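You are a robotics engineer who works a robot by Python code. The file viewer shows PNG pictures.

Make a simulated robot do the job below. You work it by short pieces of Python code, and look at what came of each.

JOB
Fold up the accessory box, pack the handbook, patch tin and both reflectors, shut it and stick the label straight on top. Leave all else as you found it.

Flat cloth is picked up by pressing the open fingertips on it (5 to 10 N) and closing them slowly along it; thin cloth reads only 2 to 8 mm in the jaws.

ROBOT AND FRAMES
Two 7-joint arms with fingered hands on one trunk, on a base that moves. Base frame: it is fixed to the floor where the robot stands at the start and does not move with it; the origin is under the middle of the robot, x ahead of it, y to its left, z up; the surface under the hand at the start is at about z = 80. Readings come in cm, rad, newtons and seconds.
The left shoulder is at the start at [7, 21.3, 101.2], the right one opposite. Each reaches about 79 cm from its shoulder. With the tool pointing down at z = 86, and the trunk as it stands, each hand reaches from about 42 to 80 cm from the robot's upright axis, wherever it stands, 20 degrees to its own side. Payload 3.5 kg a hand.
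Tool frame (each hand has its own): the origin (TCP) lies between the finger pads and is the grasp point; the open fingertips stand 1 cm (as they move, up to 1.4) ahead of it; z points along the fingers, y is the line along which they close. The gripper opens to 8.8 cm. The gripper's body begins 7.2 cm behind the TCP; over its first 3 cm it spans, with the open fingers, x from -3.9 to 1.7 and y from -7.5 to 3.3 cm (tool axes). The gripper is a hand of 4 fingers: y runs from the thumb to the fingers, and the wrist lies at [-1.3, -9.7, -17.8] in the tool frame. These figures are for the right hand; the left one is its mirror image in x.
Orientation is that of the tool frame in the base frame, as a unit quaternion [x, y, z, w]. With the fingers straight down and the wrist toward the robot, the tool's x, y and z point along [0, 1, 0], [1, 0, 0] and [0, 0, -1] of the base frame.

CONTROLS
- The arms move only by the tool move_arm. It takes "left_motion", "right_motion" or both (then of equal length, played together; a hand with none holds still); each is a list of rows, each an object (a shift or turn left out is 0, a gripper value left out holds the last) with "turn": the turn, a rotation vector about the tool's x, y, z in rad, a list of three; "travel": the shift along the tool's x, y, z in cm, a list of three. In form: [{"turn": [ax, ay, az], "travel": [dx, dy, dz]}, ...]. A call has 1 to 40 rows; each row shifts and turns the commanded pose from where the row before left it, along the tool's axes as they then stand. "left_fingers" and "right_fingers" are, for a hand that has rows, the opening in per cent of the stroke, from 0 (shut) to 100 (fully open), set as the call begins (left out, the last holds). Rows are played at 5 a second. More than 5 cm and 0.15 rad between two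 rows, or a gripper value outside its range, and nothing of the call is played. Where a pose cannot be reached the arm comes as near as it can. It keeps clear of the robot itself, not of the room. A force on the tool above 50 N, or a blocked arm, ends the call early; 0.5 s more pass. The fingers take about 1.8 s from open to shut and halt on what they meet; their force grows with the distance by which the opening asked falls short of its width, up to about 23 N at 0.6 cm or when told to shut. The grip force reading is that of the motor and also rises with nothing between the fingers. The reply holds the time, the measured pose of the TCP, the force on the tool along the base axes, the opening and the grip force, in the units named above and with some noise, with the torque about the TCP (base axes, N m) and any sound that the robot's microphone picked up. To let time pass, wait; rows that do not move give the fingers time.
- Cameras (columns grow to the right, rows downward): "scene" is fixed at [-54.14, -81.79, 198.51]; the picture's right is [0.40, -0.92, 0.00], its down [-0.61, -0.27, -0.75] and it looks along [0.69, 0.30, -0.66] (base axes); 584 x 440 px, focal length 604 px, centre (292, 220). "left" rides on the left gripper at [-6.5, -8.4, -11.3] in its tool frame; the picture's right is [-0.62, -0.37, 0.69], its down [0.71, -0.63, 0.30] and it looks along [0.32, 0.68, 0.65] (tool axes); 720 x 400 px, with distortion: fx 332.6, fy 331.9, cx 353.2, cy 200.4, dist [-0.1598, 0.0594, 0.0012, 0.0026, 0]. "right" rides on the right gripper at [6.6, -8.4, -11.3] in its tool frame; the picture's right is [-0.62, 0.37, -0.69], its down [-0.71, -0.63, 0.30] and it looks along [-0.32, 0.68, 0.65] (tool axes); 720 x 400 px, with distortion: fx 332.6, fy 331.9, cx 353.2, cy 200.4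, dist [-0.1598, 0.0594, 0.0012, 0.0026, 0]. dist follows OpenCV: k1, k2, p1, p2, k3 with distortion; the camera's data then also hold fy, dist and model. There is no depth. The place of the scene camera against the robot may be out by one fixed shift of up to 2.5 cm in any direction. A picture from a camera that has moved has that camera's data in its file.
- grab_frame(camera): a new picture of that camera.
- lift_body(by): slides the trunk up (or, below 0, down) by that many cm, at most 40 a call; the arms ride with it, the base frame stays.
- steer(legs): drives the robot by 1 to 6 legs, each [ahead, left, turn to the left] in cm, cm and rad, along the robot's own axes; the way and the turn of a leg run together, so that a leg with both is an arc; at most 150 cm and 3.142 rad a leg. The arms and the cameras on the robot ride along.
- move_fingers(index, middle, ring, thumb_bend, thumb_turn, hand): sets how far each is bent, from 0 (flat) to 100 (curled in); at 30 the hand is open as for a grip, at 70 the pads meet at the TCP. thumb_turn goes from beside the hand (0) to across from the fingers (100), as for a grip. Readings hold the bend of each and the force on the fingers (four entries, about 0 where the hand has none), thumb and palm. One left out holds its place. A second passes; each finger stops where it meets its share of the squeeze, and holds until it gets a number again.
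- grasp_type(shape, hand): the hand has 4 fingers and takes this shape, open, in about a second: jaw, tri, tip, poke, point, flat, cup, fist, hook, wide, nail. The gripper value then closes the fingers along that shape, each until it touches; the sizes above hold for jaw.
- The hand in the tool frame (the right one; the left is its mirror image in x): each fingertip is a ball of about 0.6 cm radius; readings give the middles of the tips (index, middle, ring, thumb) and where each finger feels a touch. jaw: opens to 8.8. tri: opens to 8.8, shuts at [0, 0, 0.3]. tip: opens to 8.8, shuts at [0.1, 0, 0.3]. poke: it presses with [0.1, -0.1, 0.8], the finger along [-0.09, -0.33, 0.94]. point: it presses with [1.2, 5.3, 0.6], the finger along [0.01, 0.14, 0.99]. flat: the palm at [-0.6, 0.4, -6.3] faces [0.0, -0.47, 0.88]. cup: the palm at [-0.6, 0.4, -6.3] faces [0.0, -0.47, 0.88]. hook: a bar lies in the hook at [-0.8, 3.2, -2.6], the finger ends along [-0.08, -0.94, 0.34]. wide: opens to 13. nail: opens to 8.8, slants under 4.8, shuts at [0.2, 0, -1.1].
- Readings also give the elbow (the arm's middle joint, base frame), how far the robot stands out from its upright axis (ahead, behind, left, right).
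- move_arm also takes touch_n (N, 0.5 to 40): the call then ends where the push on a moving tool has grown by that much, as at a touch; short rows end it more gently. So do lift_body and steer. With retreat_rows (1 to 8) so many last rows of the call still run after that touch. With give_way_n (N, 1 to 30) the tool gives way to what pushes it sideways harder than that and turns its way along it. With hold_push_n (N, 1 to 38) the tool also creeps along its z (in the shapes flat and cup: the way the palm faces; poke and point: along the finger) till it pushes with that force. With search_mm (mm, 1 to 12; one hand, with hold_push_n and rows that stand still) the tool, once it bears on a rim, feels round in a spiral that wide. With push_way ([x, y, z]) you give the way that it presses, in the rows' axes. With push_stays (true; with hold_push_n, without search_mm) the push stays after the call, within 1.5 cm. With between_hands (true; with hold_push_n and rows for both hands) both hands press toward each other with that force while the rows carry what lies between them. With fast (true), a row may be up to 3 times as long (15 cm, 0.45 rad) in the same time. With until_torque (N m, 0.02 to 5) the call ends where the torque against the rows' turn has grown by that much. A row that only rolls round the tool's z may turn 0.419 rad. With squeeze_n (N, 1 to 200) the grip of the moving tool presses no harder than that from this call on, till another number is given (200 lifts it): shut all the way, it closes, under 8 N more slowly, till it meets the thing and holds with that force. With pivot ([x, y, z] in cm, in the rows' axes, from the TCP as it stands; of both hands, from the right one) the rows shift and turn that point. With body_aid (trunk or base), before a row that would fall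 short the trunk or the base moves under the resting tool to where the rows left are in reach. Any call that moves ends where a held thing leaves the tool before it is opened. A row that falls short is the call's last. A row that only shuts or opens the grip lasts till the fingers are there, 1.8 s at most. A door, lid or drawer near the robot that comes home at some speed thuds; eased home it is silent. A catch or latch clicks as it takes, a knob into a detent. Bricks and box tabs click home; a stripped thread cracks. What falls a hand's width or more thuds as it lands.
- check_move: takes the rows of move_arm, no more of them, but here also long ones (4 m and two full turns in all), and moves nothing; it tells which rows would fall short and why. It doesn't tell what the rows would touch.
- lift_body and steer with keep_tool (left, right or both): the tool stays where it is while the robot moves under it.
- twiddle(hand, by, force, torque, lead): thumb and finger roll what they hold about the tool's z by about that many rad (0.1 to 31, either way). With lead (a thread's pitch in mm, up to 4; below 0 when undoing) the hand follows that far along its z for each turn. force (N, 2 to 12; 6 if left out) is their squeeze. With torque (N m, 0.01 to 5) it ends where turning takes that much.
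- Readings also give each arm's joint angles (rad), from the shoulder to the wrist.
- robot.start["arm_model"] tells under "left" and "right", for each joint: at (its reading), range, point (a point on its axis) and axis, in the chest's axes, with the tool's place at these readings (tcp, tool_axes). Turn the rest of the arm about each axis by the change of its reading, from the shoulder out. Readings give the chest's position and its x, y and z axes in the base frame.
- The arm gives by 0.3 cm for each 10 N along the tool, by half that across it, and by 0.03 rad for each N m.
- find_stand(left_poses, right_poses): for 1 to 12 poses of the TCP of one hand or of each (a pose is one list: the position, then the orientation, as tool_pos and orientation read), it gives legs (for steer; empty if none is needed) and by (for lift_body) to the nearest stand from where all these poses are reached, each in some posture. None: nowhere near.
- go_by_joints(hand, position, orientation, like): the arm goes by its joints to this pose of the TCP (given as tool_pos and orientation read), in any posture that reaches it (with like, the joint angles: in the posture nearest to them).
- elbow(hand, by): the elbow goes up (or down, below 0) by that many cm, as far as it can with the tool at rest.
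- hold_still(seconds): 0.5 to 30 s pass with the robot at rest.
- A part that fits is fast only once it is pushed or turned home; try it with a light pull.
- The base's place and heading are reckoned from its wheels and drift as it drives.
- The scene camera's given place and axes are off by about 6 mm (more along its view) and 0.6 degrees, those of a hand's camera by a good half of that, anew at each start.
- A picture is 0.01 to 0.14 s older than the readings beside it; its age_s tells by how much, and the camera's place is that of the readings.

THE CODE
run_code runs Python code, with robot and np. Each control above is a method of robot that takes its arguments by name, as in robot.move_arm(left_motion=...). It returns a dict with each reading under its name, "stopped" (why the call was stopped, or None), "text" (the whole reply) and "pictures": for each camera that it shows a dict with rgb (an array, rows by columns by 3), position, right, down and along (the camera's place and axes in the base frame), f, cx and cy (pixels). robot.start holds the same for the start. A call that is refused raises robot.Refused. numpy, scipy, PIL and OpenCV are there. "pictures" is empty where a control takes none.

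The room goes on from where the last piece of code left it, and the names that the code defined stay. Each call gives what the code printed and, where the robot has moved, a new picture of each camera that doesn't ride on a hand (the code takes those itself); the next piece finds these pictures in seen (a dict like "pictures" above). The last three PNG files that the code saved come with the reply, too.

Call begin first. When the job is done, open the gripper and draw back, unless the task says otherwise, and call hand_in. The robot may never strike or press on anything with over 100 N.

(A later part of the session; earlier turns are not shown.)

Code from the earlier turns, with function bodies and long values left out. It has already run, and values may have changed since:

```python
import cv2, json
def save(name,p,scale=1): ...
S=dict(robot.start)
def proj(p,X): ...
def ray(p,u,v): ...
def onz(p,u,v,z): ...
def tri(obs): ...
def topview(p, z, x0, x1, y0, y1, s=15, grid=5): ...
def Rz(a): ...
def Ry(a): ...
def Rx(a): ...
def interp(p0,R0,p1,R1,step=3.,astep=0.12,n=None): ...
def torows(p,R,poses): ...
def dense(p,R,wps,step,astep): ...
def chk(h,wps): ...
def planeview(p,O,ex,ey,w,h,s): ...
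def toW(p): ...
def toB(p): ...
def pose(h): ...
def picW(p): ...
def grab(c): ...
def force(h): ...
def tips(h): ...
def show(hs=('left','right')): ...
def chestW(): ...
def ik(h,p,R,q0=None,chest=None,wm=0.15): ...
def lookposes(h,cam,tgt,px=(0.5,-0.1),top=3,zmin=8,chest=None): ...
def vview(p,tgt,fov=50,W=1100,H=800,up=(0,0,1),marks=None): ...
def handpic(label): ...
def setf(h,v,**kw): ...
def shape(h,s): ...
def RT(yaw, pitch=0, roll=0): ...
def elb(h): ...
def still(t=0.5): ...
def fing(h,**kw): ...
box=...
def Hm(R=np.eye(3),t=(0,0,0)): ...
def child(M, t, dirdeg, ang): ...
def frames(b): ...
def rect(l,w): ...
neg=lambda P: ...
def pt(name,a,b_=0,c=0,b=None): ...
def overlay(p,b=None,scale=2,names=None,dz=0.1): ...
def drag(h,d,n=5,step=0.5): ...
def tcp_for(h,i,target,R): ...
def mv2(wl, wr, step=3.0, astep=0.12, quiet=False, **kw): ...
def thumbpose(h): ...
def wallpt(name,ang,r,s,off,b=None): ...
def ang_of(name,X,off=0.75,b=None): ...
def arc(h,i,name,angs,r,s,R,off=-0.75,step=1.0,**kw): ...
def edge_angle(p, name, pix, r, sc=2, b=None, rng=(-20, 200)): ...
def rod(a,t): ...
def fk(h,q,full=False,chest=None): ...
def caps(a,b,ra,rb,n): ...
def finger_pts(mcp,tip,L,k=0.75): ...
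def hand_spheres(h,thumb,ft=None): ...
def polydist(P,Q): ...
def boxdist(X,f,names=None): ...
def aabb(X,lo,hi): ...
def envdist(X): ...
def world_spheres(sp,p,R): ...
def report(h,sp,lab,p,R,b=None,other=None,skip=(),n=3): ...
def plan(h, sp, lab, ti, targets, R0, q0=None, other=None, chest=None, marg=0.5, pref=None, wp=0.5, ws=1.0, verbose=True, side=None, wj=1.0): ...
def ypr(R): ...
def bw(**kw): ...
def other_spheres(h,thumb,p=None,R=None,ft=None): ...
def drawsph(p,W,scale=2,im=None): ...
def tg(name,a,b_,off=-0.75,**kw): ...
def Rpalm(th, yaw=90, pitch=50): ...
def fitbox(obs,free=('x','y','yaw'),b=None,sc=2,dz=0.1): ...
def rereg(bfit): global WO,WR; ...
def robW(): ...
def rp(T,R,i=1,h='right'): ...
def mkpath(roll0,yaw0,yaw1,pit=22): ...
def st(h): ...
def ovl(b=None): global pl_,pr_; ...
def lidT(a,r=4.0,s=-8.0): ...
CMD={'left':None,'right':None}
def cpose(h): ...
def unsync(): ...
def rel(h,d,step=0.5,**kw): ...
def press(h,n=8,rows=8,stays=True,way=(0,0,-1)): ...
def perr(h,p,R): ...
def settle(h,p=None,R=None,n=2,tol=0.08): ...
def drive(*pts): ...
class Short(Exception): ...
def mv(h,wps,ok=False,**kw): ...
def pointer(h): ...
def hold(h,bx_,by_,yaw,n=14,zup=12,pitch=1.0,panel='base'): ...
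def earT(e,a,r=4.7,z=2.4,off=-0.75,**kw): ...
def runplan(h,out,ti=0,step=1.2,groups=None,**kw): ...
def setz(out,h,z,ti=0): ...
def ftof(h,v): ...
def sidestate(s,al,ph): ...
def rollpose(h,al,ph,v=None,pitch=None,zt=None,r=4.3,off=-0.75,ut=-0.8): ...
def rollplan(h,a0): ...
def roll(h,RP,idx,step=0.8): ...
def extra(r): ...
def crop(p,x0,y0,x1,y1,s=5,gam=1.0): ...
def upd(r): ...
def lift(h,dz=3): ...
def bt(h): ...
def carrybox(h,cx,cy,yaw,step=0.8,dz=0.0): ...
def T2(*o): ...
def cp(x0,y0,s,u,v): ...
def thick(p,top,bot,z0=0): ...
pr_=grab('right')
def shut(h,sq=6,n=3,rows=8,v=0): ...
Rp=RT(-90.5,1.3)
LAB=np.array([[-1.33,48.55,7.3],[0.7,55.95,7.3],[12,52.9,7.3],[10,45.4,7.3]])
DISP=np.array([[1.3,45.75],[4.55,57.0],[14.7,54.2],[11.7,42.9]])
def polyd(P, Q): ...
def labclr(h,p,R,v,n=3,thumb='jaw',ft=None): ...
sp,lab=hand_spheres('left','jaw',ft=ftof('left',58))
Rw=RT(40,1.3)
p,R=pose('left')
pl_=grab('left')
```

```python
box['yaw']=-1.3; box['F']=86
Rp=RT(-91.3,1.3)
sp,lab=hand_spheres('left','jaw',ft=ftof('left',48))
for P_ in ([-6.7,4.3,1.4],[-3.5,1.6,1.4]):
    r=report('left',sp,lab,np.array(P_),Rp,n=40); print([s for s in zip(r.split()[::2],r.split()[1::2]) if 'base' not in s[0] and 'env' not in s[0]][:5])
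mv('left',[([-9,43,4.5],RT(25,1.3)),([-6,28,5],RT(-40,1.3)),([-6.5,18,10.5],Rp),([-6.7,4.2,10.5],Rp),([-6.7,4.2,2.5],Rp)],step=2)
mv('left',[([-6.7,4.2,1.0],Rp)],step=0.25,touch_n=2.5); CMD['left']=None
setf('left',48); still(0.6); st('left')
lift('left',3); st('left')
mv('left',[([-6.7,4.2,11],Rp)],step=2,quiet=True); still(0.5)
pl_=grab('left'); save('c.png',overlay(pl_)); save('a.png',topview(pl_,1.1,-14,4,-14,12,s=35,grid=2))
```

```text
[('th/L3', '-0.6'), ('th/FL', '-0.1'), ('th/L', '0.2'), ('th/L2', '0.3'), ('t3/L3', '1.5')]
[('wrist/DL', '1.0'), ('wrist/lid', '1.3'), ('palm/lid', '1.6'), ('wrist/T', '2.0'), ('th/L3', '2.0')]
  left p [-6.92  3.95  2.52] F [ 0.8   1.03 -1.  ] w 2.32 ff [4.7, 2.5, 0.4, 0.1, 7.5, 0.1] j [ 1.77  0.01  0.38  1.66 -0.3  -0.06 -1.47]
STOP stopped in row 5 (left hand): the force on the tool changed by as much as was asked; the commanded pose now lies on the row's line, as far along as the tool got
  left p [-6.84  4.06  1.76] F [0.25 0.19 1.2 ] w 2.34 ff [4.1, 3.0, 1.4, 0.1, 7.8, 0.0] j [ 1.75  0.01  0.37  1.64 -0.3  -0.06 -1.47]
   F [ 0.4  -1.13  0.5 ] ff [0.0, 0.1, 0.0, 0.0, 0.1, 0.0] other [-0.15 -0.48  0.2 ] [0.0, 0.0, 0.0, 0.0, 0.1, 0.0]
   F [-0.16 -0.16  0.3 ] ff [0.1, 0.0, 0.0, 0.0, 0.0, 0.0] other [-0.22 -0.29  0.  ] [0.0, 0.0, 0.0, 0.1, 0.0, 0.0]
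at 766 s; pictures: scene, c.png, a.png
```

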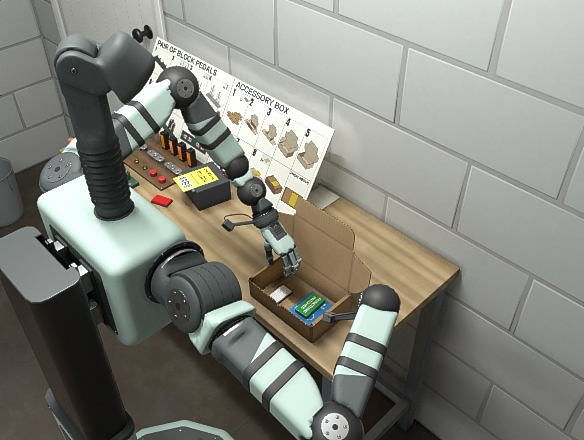

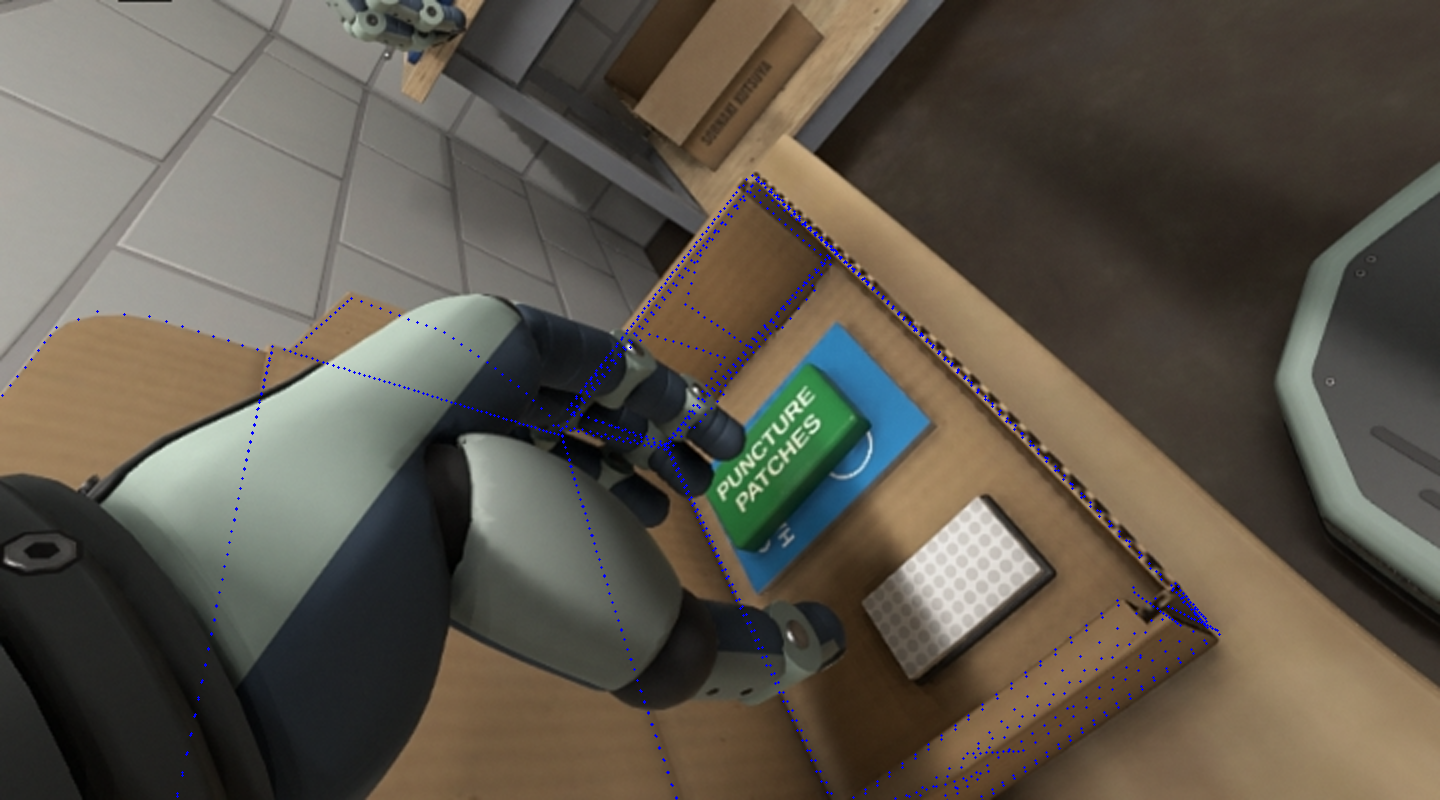

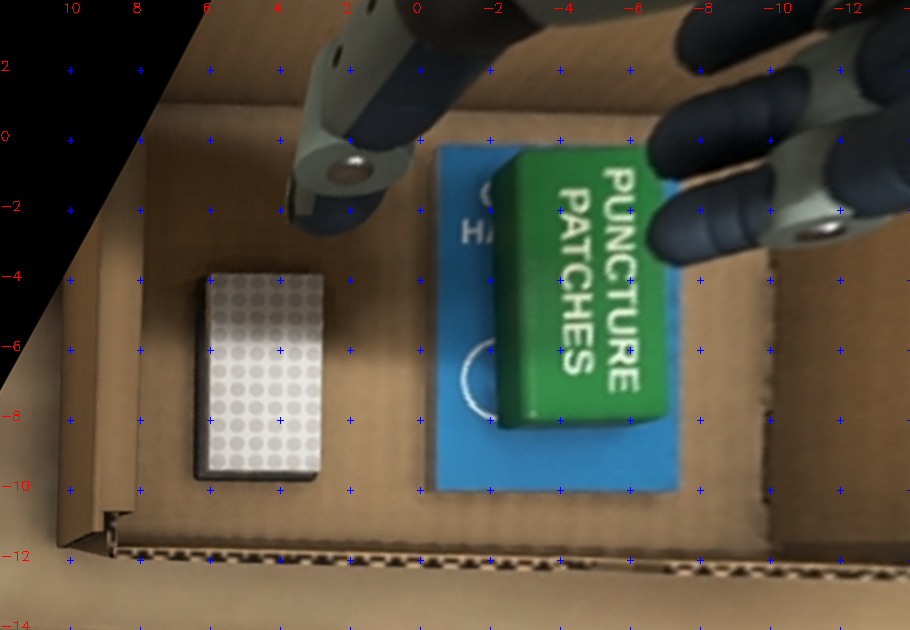

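```python
Rr=RT(18,1.3)
w=[([-7,5,13],Rp),([-8,20,13],RT(-50)),([-10,42,13],RT(5)),([-7,57.3,12],Rr),([-5.0,57.3,4.5],Rr)]
print(chk('left',w+[([-3.9,57.3,1],Rr)]).split('\n')[0])
mv('left',w[:4],fingers=56,quiet=True)
mv('left',w[4:],step=1.5); still(0.5); print(elb('left'))
pl_=grab('left'); save('c.png',pl_,2); save('a.png',topview(pl_,0.9,-12,4,48,68,s=40,grid=2))
```

```text
every row is in reach
  left p [-4.45 57.53  4.24] F [ 0.24  0.51 -0.7 ] w 4.89 ff [0.0, 0.1, 0.0, 0.0, 0.0, 0.0] j [ 2.21  1.04 -0.29  1.75 -0.18  0.37 -0.78]
[-25.78  54.4   49.35]
at 773 s; pictures: scene, c.png, a.png
```

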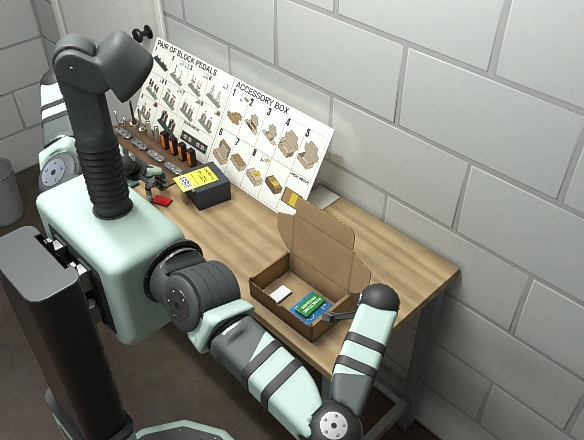

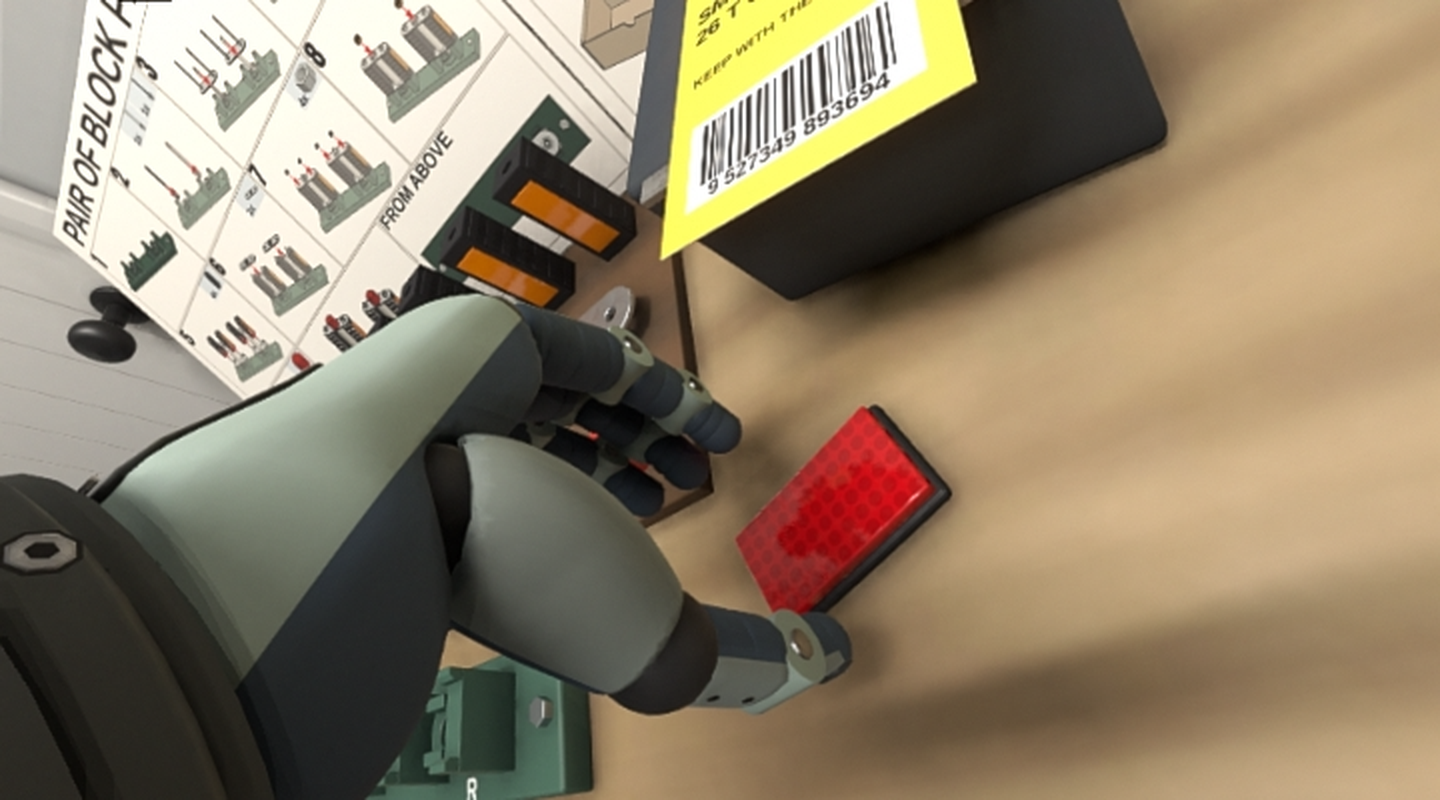

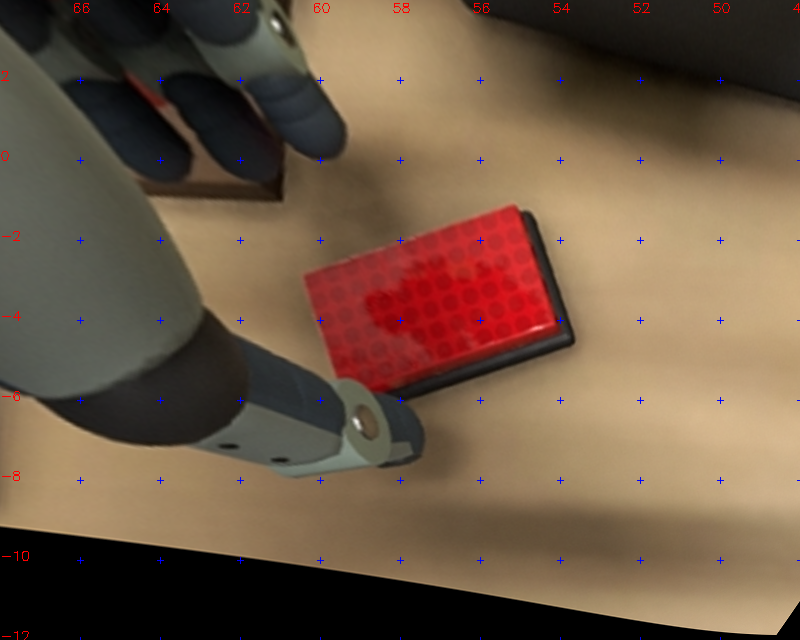

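```python
print(labclr('left',[-3.6,56.9,1.1],Rr,56))
mv('left',[([-3.7,56.85,1.6],Rr)],step=0.7,quiet=True); settle('left')
press('left',2.5,rows=9,stays=False); print(tips('left'))
shut('left',7,1.5,10)
p,R=pose('left'); mv('left',[(p+[-0.8,0,3],R)],step=0.6,ok=True); still(0.5); print(S['left_fingertips'],S.get('left_touch'))
pl_=grab('left'); save('c.png',pl_,2); pLab1=pl_
```

```text
label 1.3 f0 disp 3.8 f0
  left p [-3.84 56.8   0.93] F [0.3  0.95 1.  ] w 4.9 ff [0.0, 0.1, 0.0, 0.0, 0.8, 0.0] j [ 2.01  1.04 -0.12  1.67 -0.18  0.39 -0.76]
[[-0.84 57.15  0.57]
 [-1.13 58.7   0.61]
 [-1.58 60.04  0.93]
 [-6.9  55.83  0.76]]
  left p [-3.81 56.64  1.11] F [-1.   -0.46  2.  ] w 2.89 ff [2.0, 1.1, 1.1, 0.1, 4.2, 0.0] j [ 2.02  1.04 -0.13  1.68 -0.18  0.39 -0.77]
[[-1.96 56.73  0.88]
 [-2.41 58.06  0.86]
 [-2.83 59.37  1.19]
 [-6.09 55.85  0.73]]
  left p [-4.55 56.68  3.93] F [-0.34 -0.23 -0.1 ] w 2.48 ff [4.1, 3.0, 0.1, 0.1, 7.0, 0.1] j [ 2.22  1.04 -0.28  1.78 -0.17  0.39 -0.78]
[[-0.63, 1.76, 0.34], [0.9, 1.7, 0.41], [2.27, 1.46, 0.0], [0.0, -2.25, 0.29]] [[-0.58, 1.33, 0.42], [0.86, 1.25, 0.5], None, [0.06, -1.83, 0.28]]
at 783 s; pictures: scene, c.png
```

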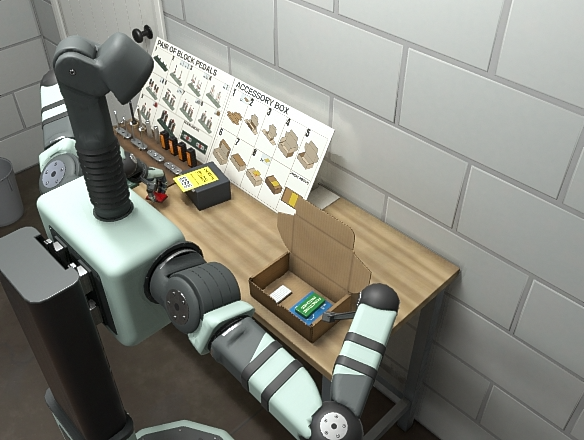

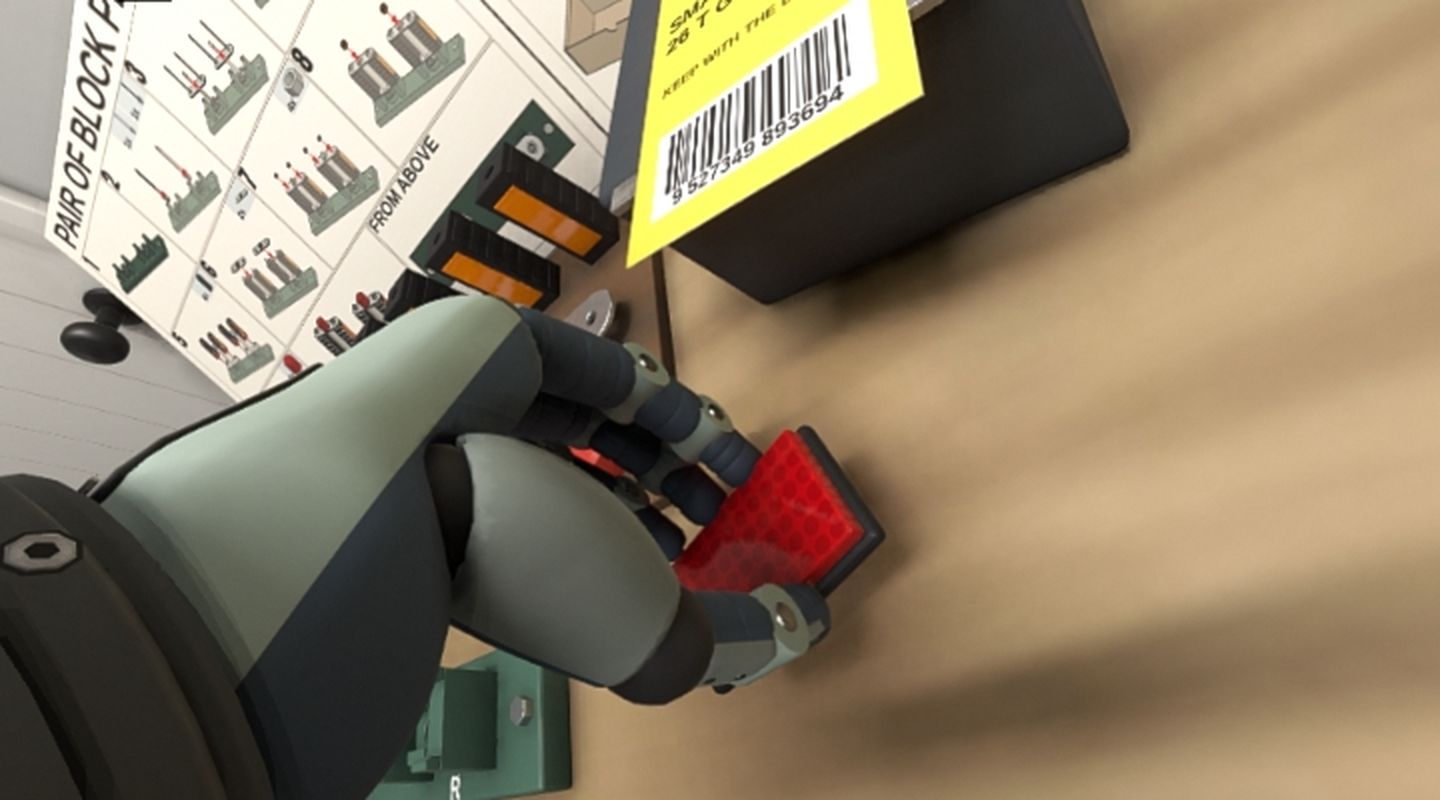

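```python
mv('left',[([-9,55,4.5],Rr),([-9.5,43,4.5],RT(10,1.3)),([-6,28,5],RT(-40,1.3)),([-6.5,18,10.5],Rp),([-6.9,4.3,10.5],Rp),([-6.9,4.3,3.6],Rp)],step=2)
mv('left',[([-6.9,4.3,2.0],Rp)],step=0.25,touch_n=2.5); CMD['left']=None
setf('left',48); still(0.6); st('left')
lift('left',3); st('left')
mv('left',[([-6.9,4.2,12],Rp)],step=2,quiet=True); still(0.5)
pl_=grab('left'); save('c.png',overlay(pl_)); save('a.png',topview(pl_,1.1,-14,4,-14,12,s=35,grid=2))
```

```text
left p [-6.75  4.13  3.96] F [ 0.31  0.32 -0.2 ] w 2.35 ff [4.8, 2.5, 0.8, 0.0, 8.0, 0.0] j [ 1.81  0.06  0.42  1.7  -0.25 -0.07 -1.48]
STOP stopped in row 7 (left hand): the force on the tool changed by as much as was asked; the commanded pose now lies on the row's line, as far along as the tool got
  left p [-6.69  4.28  2.92] F [-0.13  0.06  0.3 ] w 2.36 ff [4.3, 2.7, 1.4, 0.0, 8.0, 0.0] j [ 1.77  0.05  0.41  1.67 -0.26 -0.07 -1.49]
   F [ 0.81 -0.78  0.4 ] ff [0.0, 0.1, 0.1, 0.0, 0.0, 0.0] other [ 0.03  0.22 -0.5 ] [0.1, 0.0, 0.1, 0.1, 0.1, 0.1]
   F [0.47 0.17 0.1 ] ff [0.0, 0.1, 0.0, 0.0, 0.0, 0.0] other [-0.1   0.28  0.5 ] [0.0, 0.0, 0.0, 0.0, 0.0, 0.0]
at 798 s; pictures: scene, c.png, a.png
```

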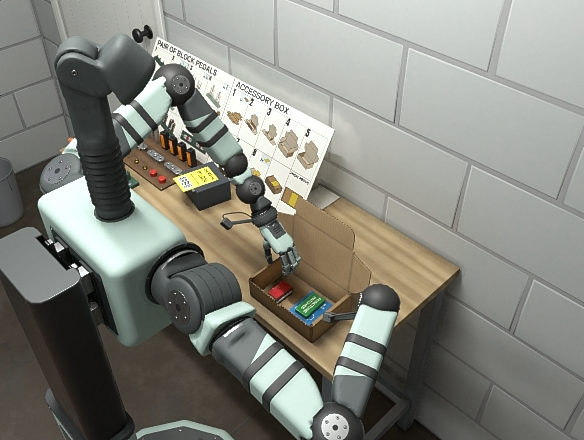

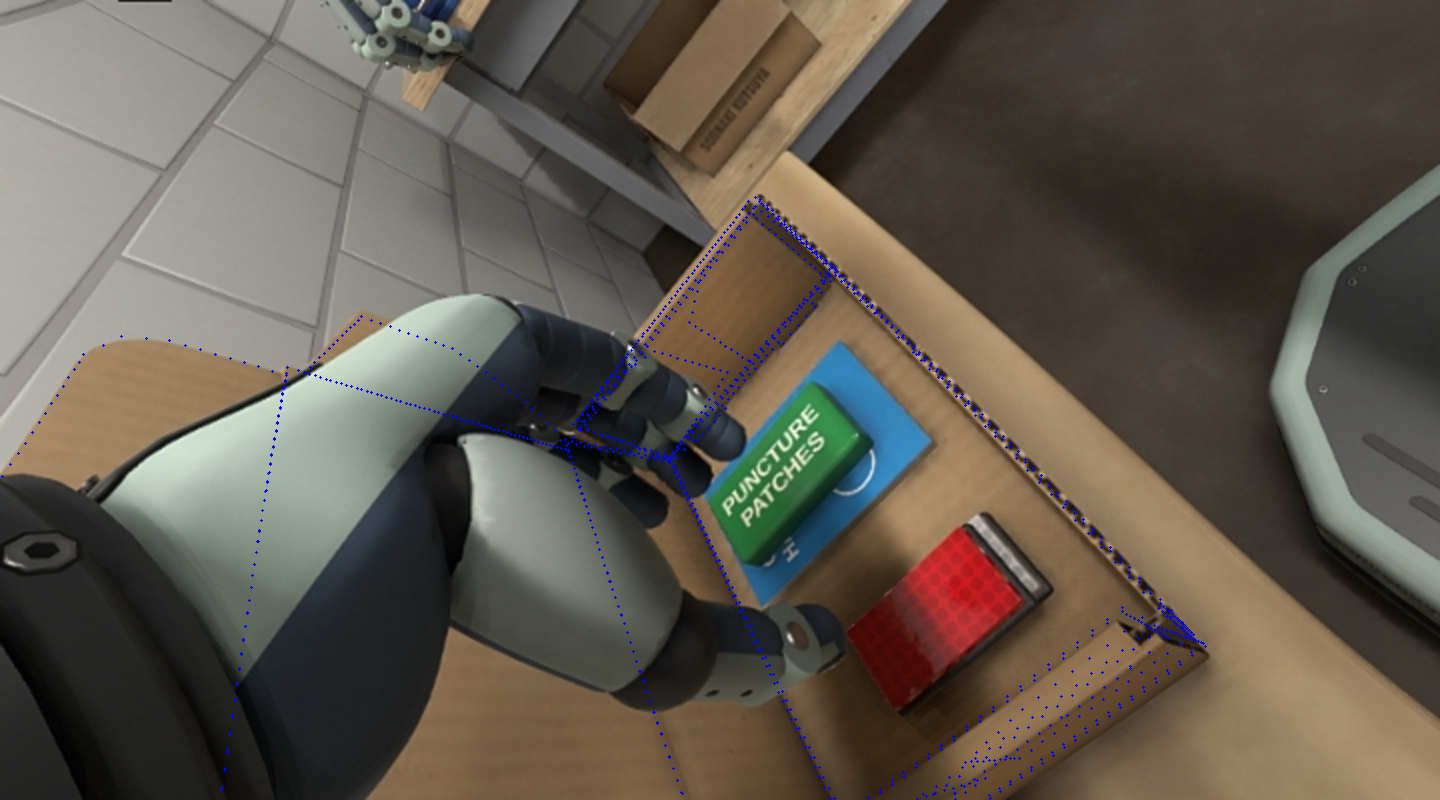

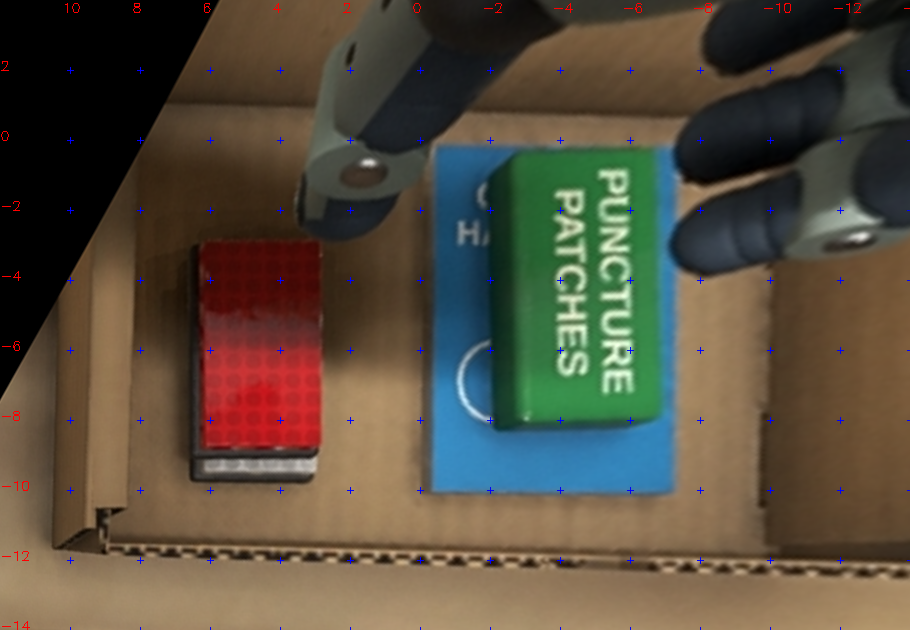

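```python
def RH(h,yaw=0,tilt=15,roll=0):
    # hand from the side, fingers behind, thumb in front; yaw>0 turns the fingers toward +x; tilt>0 points them down
    if h=='right': R0=np.array([[0,0,1],[1,0,0],[0,1,0]],float).T; return Rz(box['yaw'])@Rz(-yaw)@Rx(-tilt)@Ry(roll)@R0
    R0=np.array([[0,0,-1],[1,0,0],[0,-1,0]],float).T; return Rz(box['yaw'])@Rz(yaw)@Rx(tilt)@Ry(roll)@R0
print(RH('right'),np.linalg.det(RH('right')),RH('left'),np.linalg.det(RH('left')))
PP={'hl':('left',[-5,-4,3],RT(-45,1)),'hr':('right',[-5,-4,3],RT(45,1)),
 'fr0':('right',[0,-15,13],RH('right')),'fr1':('right',[-6,-8,13],RH('right',10)),
 'fl0':('left',[0,13,13],RH('left')),'fl1':('left',[-6,6,13],RH('left',10)),
 'hs':('left',[-5,14,6.5],RT(-90,25)),'t0':('right',[2.5,-1,24],RT(0,25)),'t1':('right',[-4.5,-1,17.5],RT(0,72)),
 'c0':('right',[-3,0,17],RT(0,0)),'c1':('right',[-9.5,0,10.5],RT(0,29)),'c2':('right',[-11,0,7.5],RT(0,10))}
c0,A0=chestW(); print(c0,robW())
res=[]
for x in (-52,-58,-64):
  for z in (43,35,27):
    ch=(np.array([x,0,z],float),A0)
    r={k:(round(m,2) if e<0.1 else -round(e,1)) for k,(h,p,R) in PP.items() for q,e,m in [ik(h,np.array(p,float),R,chest=ch)]}
    print(x,z,min(r.values()),r)
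```

```text
[[ 0.01  1.    0.02]
 [ 0.26 -0.02  0.97]
 [ 0.97  0.   -0.26]] 1.0 [[ 0.01  1.   -0.02]
 [ 0.26 -0.02 -0.97]
 [-0.97  0.   -0.26]] 1.0
[-47.85   8.36  42.39] (np.float64(-48.12201026120622), np.float64(8.312476750345413), np.float64(-2.780323151105418))
-52 43 -18.3 {'hl': 0.72, 'hr': -12.4, 'fr0': -8.3, 'fr1': -3.2, 'fl0': 0.86, 'fl1': 0.56, 'hs': 0.8, 't0': -18.3, 't1': -11.5, 'c0': -17.6, 'c1': -10.5, 'c2': -11.1}
-52 35 -19.6 {'hl': 0.68, 'hr': -13.1, 'fr0': -8.8, 'fr1': -3.9, 'fl0': 0.72, 'fl1': 0.33, 'hs': 0.85, 't0': 0.37, 't1': -11.8, 'c0': -19.6, 'c1': -11.4, 'c2': -12.1}
-52 27 -14.8 {'hl': 0.58, 'hr': -14.8, 'fr0': -9.8, 'fr1': -6.0, 'fl0': 0.56, 'fl1': 0.17, 'hs': 0.79, 't0': 0.39, 't1': -13.1, 'c0': 0.42, 'c1': -13.5, 'c2': -14.4}
-58 43 -22.2 {'hl': 0.68, 'hr': -16.7, 'fr0': -13.2, 'fr1': -8.3, 'fl0': 0.89, 'fl1': 0.72, 'hs': 0.81, 't0': -22.2, 't1': -15.0, 'c0': -21.2, 'c1': -13.4, 'c2': -14.1}
-58 35 -17.0 {'hl': 0.71, 'hr': -17.0, 'fr0': -13.5, 'fr1': -8.7, 'fl0': 0.98, 'fl1': 0.54, 'hs': 0.85, 't0': 0.44, 't1': -15.1, 'c0': 0.37, 'c1': -14.0, 'c2': -14.8}
-58 27 -18.4 {'hl': 0.72, 'hr': -18.4, 'fr0': -14.7, 'fr1': -10.4, 'fl0': 0.83, 'fl1': 0.39, 'hs': 0.91, 't0': 0.44, 't1': -16.4, 'c0': 0.37, 'c1': -15.6, 'c2': -16.5}
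-64 43 -26.6 {'hl': 0.57, 'hr': -21.2, 'fr0': -18.3, 'fr1': -13.5, 'fl0': 0.85, 'fl1': 0.79, 'hs': 0.42, 't0': -26.6, 't1': -19.1, 'c0': -25.2, 'c1': -17.0, 'c2': -17.7}
-64 35 -21.3 {'hl': 0.63, 'hr': -21.3, 'fr0': -18.5, 'fr1': -13.7, 'fl0': 0.95, 'fl1': 0.79, 'hs': 0.75, 't0': 0.47, 't1': -19.3, 'c0': 0.32, 'c1': -17.5, 'c2': -18.3}
-64 27 -22.4 {'hl': 0.65, 'hr': -22.4, 'fr0': -19.7, 'fr1': -15.2, 'fl0': 1.05, 'fl1': 0.64, 'hs': 0.89, 't0': 0.42, 't1': -20.5, 'c0': 0.28, 'c1': -18.9, 'c2': -19.8}
at 798 s; pictures: none, as the robot has not moved
```

```python
show(); print(elb('right'))
print([j['range'] for j in robot.start['arm_model']['right']['joints']] if 'joints' in robot.start['arm_model']['right'] else robot.start['arm_model']['right'])
```

```text
(h, p, R, q0=None, chest=None, wm=0.15)
  left p [-7.1   4.18 11.79] F [0.63 0.01 0.8 ] w 4.07 ff [0.0, 0.0, 0.0, 0.1, 0.0, 0.1] j [ 2.05  0.09  0.46  1.87 -0.22 -0.12 -1.39]
  right p [-11.53 -26.15  17.9 ] F [ 0.49  0.71 -0.3 ] w 3.51 ff [0.1, 0.0, 0.1, 0.0, 0.1, 0.0] j [ 2.82  1.82  0.49  2.22  1.19  0.07 -1.64]
[-43.4  -41.88  36.05]
{'at': [2.89009, -0.05812, -1.06483, 2.12284, -0.84579, -0.35395, -0.45082], 'range': [[-1.15192, 2.96706], [-0.40143, 2.56563], [-2.56563, 2.56563], [0.03491, 2.51327], [-1.46608, 1.46608], [-2.00713, 2.00713], [-3.00197, 3.00197]], 'point': [[6.75, -14.43, 0.05], [6.75, -21.18, 0.06], [8.93, -20.65, 8.62], [15.4, -21.96, 28.41], [22.98, -40.3, 18.13], [28.88, -41.4, 14.1], [32.21, -41.4, 9.72]], 'axis': [[0.0, -1.0, 0.0011], [0.9692, -0.0003, -0.2464], [0.246, 0.0591, 0.9675], [0.8408, 0.4835, -0.2433], [-0.4623, 0.4077, -0.7874], [-0.3468, -0.9004, -0.2625], [0.6052, -0.001, -0.7961]], 'slides': [False, False, False, False, False, False, False], 'tcp': [38.64, -40.16, -3.64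], 'tool_axes': [[-0.0001, 1.0, -0.0013], [1.0, 0.0001, 0.0042], [0.0042, -0.0013, -1.0]]}
at 798 s; pictures: none, as the robot has not moved
```

```python
QS=[1.5,0.5,0.7,1.5,0.0,0.0,-1.2]
def ikb(h,p,R,chest=None):
    best=None
    for q0 in (QS,[0.8,0.7,1.1,1.2,-0.7,-0.5,-1.0],[1.5,0.8,1.0,1.8,0.3,0.3,0]):
        q,e,m=ik(h,np.array(p,float),R,q0=q0,chest=chest)
        if best is None or (e>0.1,-m if e<=0.1 else e)<(best[1]>0.1,-best[2] if best[1]<=0.1 else best[1]): best=(q,e,m)
        if e<0.1 and m>0.5: break
    return best
for x in (-52,-58,-64):
  for z in (43,35,27):
    ch=(np.array([x,0,z],float),A0)
    r={k:(round(m,2) if e<0.1 else -round(e,1)) for k,(h,p,R) in PP.items() for q,e,m in [ikb(h,p,R,chest=ch)]}
    print(x,z,min(r.values()),r)
```

```text
-52 43 -0.1 {'hl': 0.74, 'hr': 0.8, 'fr0': 0.91, 'fr1': 0.61, 'fl0': 0.89, 'fl1': 0.56, 'hs': 0.8, 't0': 0.46, 't1': -0.1, 'c0': 0.36, 'c1': 0.26, 'c2': 0.4}
-52 35 -3.0 {'hl': 0.68, 'hr': 0.64, 'fr0': 0.78, 'fr1': 0.38, 'fl0': 0.71, 'fl1': 0.33, 'hs': 0.85, 't0': 0.37, 't1': -3.0, 'c0': 0.38, 'c1': 0.17, 'c2': 0.19}
-52 27 -1.8 {'hl': 0.58, 'hr': 0.55, 'fr0': 0.63, 'fr1': 0.22, 'fl0': 0.56, 'fl1': 0.17, 'hs': 0.78, 't0': 0.39, 't1': -1.8, 'c0': 0.42, 'c1': 0.05, 'c2': 0.2}
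-58 43 0.07 {'hl': 0.68, 'hr': 0.74, 'fr0': 0.9, 'fr1': 0.82, 'fl0': 0.89, 'fl1': 0.77, 'hs': 0.81, 't0': 0.46, 't1': 0.07, 'c0': 0.38, 'c1': 0.46, 'c2': 0.54}
-58 35 0.0 {'hl': 0.71, 'hr': 0.79, 'fr0': 0.98, 'fr1': 0.6, 'fl0': 0.98, 'fl1': 0.54, 'hs': 0.85, 't0': 0.44, 't1': 0.0, 'c0': 0.37, 'c1': 0.37, 'c2': 0.34}
-58 27 0.07 {'hl': 0.72, 'hr': 0.82, 'fr0': 0.91, 'fr1': 0.45, 'fl0': 0.83, 'fl1': 0.39, 'hs': 0.91, 't0': 0.44, 't1': 0.07, 'c0': 0.37, 'c1': 0.24, 'c2': 0.3}
-64 43 0.24 {'hl': 0.57, 'hr': 0.62, 'fr0': 0.72, 'fr1': 0.9, 'fl0': 0.85, 'fl1': 0.88, 'hs': 0.42, 't0': 0.53, 't1': 0.24, 'c0': 0.34, 'c1': 0.65, 'c2': 0.49}
-64 35 0.21 {'hl': 0.63, 'hr': 0.68, 'fr0': 0.96, 'fr1': 0.85, 'fl0': 0.95, 'fl1': 0.79, 'hs': 0.75, 't0': 0.48, 't1': 0.21, 'c0': 0.32, 'c1': 0.55, 'c2': 0.37}
-64 27 0.27 {'hl': 0.65, 'hr': 0.71, 'fr0': 1.06, 'fr1': 0.71, 'fl0': 1.09, 'fl1': 0.64, 'hs': 0.89, 't0': 0.42, 't1': 0.27, 'c0': 0.28, 'c1': 0.43, 'c2': 0.37}
at 798 s; pictures: none, as the robot has not moved
```

```python
mv('left',[([-7.5,6,14],Rp),([-8,22,16],RT(-45))],quiet=True,fingers=10)
x,y,h=robW(); drive((-61,-0.5,h))
wl=[([-12,24,16],RT(-45,20)),([-4,24,15],RH('left'))]; wr=[([-14,-28,17],RT(45,20)),([-4,-25,15],RH('right'))]
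print(chk('left',wl).split('\n')[0]); print(chk('right',wr).split('\n')[0])
mv('left',wl); mv('right',wr,fingers=10); still(0.5)
print(elb('left'),elb('right'))
ovl()
```

```text
rob [-61.11  -0.55  -2.78] chest [-60.92  -0.49  42.56]
every row is in reach
every row is in reach
  left p [-4.11 24.19 14.89] F [ 0.13 -0.38 -0.5 ] w 1.0 ff [0.0, 0.0, 0.0, 0.1, 0.0, 0.0] j [ 1.32  0.98  0.83  1.14 -0.83 -0.58 -0.04]
  right p [ -4.05 -25.16  14.94] F [0.88 0.21 0.3 ] w 0.82 ff [0.0, 0.0, 0.0, 0.0, 0.0, 0.0] j [ 1.26  0.92  1.07  1.16 -0.58 -0.61 -0.2 ]
[-35.01  43.06  36.11] [-37.86 -44.91  34.83]
at 811 s; pictures: scene, b.png, c.png
```

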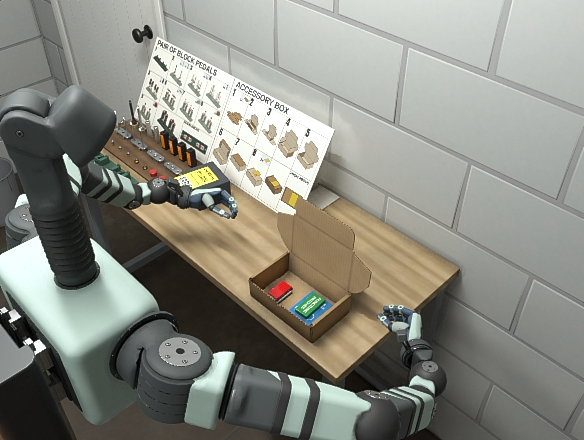

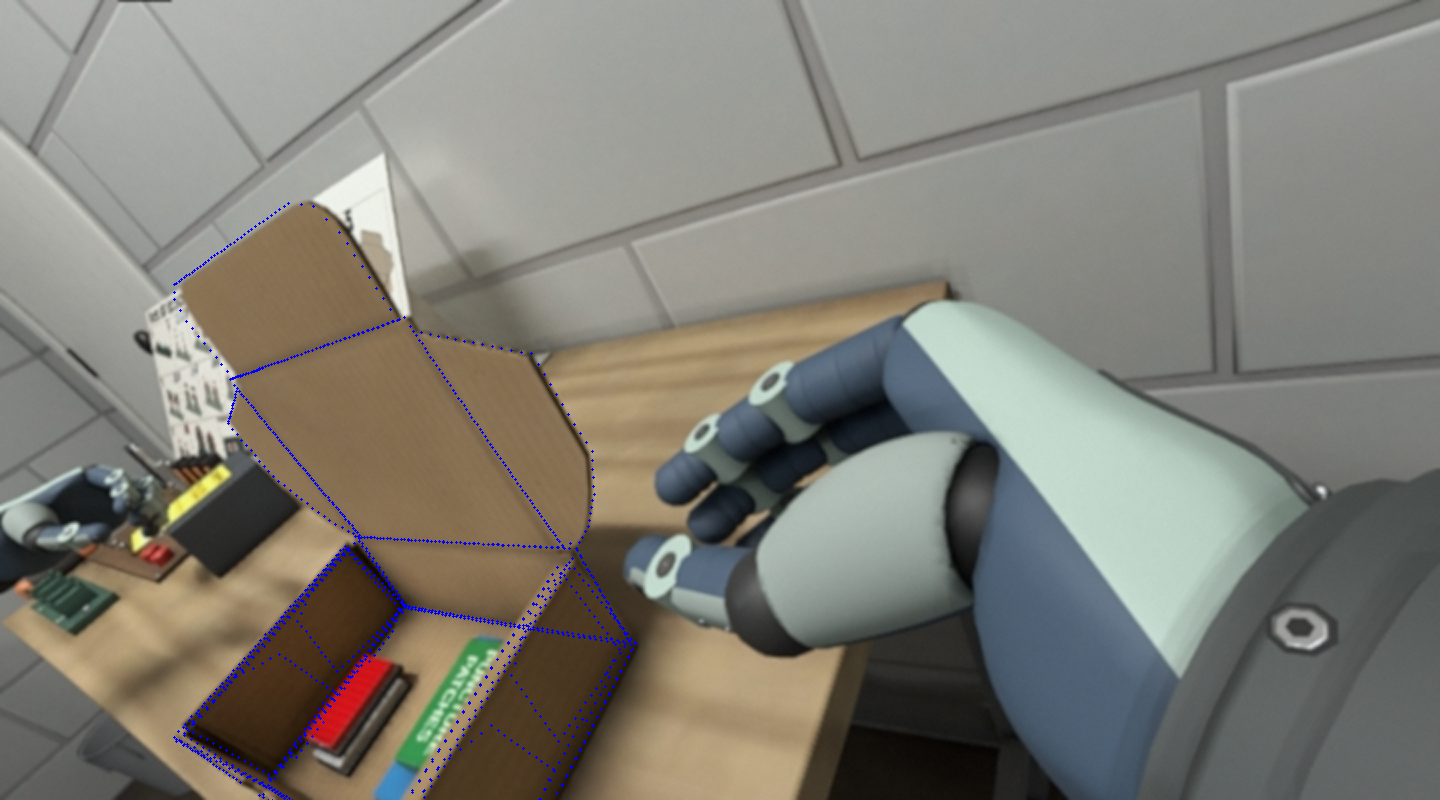

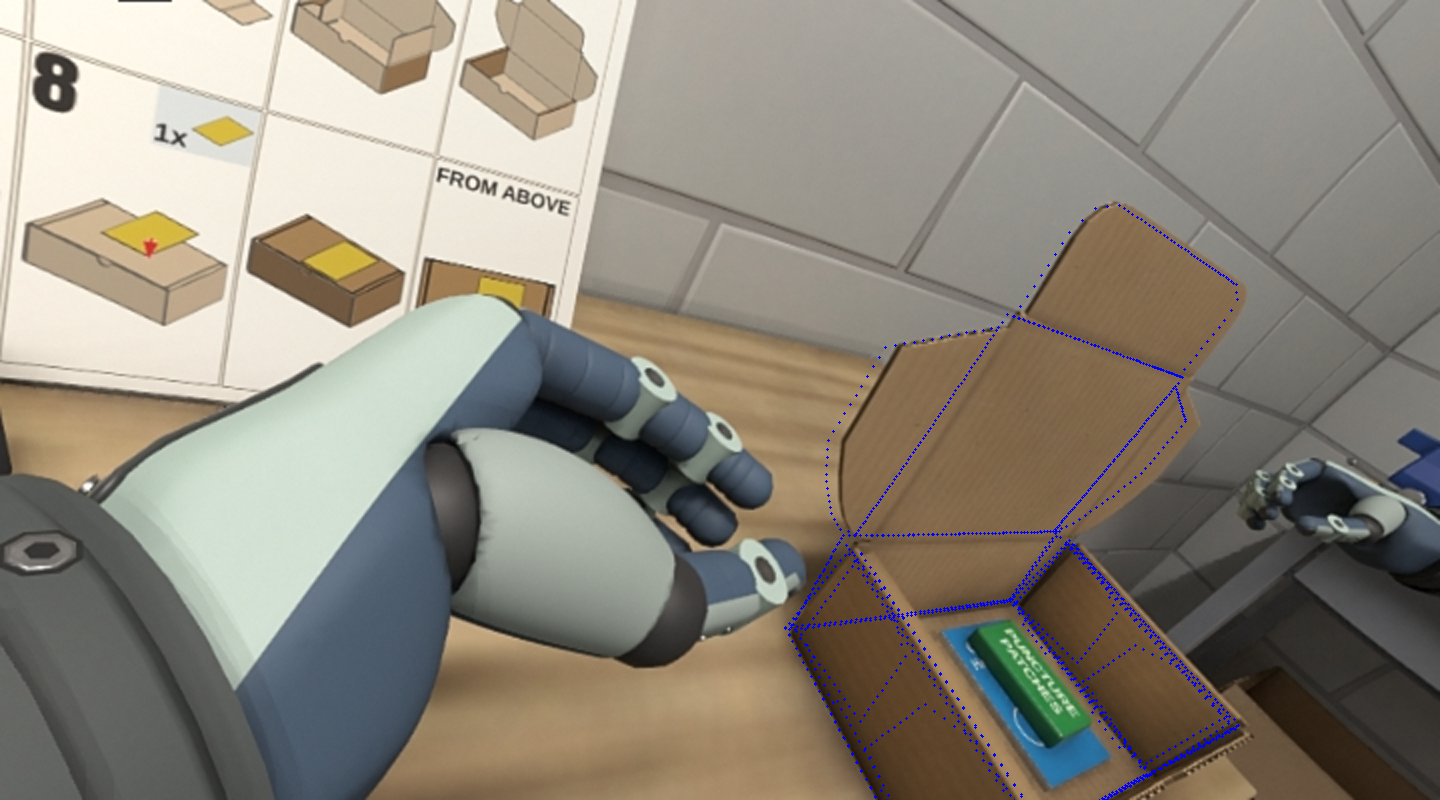

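```python
obs=[(pr_,'DR',5.55,10.2,535,355),(pr_,'DR',5.55,5.6,590,455),(pr_,'lid',12.95,-9.75,411,318),(pr_,'lid',12.95,9.75,232,377),(pr_,'R',0,6.75,634,645),(pr_,'R',6.4,6.75,578,557),(pr_,'base',6.6,10,405,603),(pr_,'DL',5.55,-10.2,229,422),(pr_,'lid',0,9.75,362,537),
(pl_,'DL',5.55,-10.2,900,345),(pl_,'DL',5.55,-5.6,841,443),(pl_,'lid',12.95,9.75,1017,313),(pl_,'lid',12.95,-9.75,1190,380),(pl_,'DR',5.55,10.2,1199,422),(pl_,'L',0,-6.75,790,628),(pl_,'L',6.4,-6.75,850,541),(pl_,'F',6.43,10.55,1250,733),(pl_,'base',6.6,-10,1017,602),(pl_,'lid',0,-9.75,1062,531)]
bf=fitbox(obs,free=('x','y','yaw','B','lid','F'))
save('b.png',crop({'rgb':overlay(pr_,bf,scale=1)*0+pr_['rgb']},300,440,700,700,7)); save('c.png',crop(pl_,760,440,1160,700,7))
```

```text
{'x': np.float64(-5.16), 'y': np.float64(-1.26), 'yaw': np.float64(-1.85), 'B': np.float64(85.14), 'lid': np.float64(1.31), 'F': np.float64(80.96)} res [[-0.3, 0.5], [2.5, 1.1], [-2.5, -0.3], [-0.3, 0.5], [4.1, -0.6], [-0.9, 2.8], [4.3, 1.5], [0.1, 0.4], [-0.3, 1.2], [-2.5, 1.7], [-1.4, -0.5], [-1.0, 1.4], [-0.6, -0.1], [-3.2, 1.2], [0.2, -2.0], [2.0, 2.2], [-0.7, 0.5], [-3.2, -0.7], [-0.2, 2.3]]
at 811 s; pictures: b.png, c.png
```

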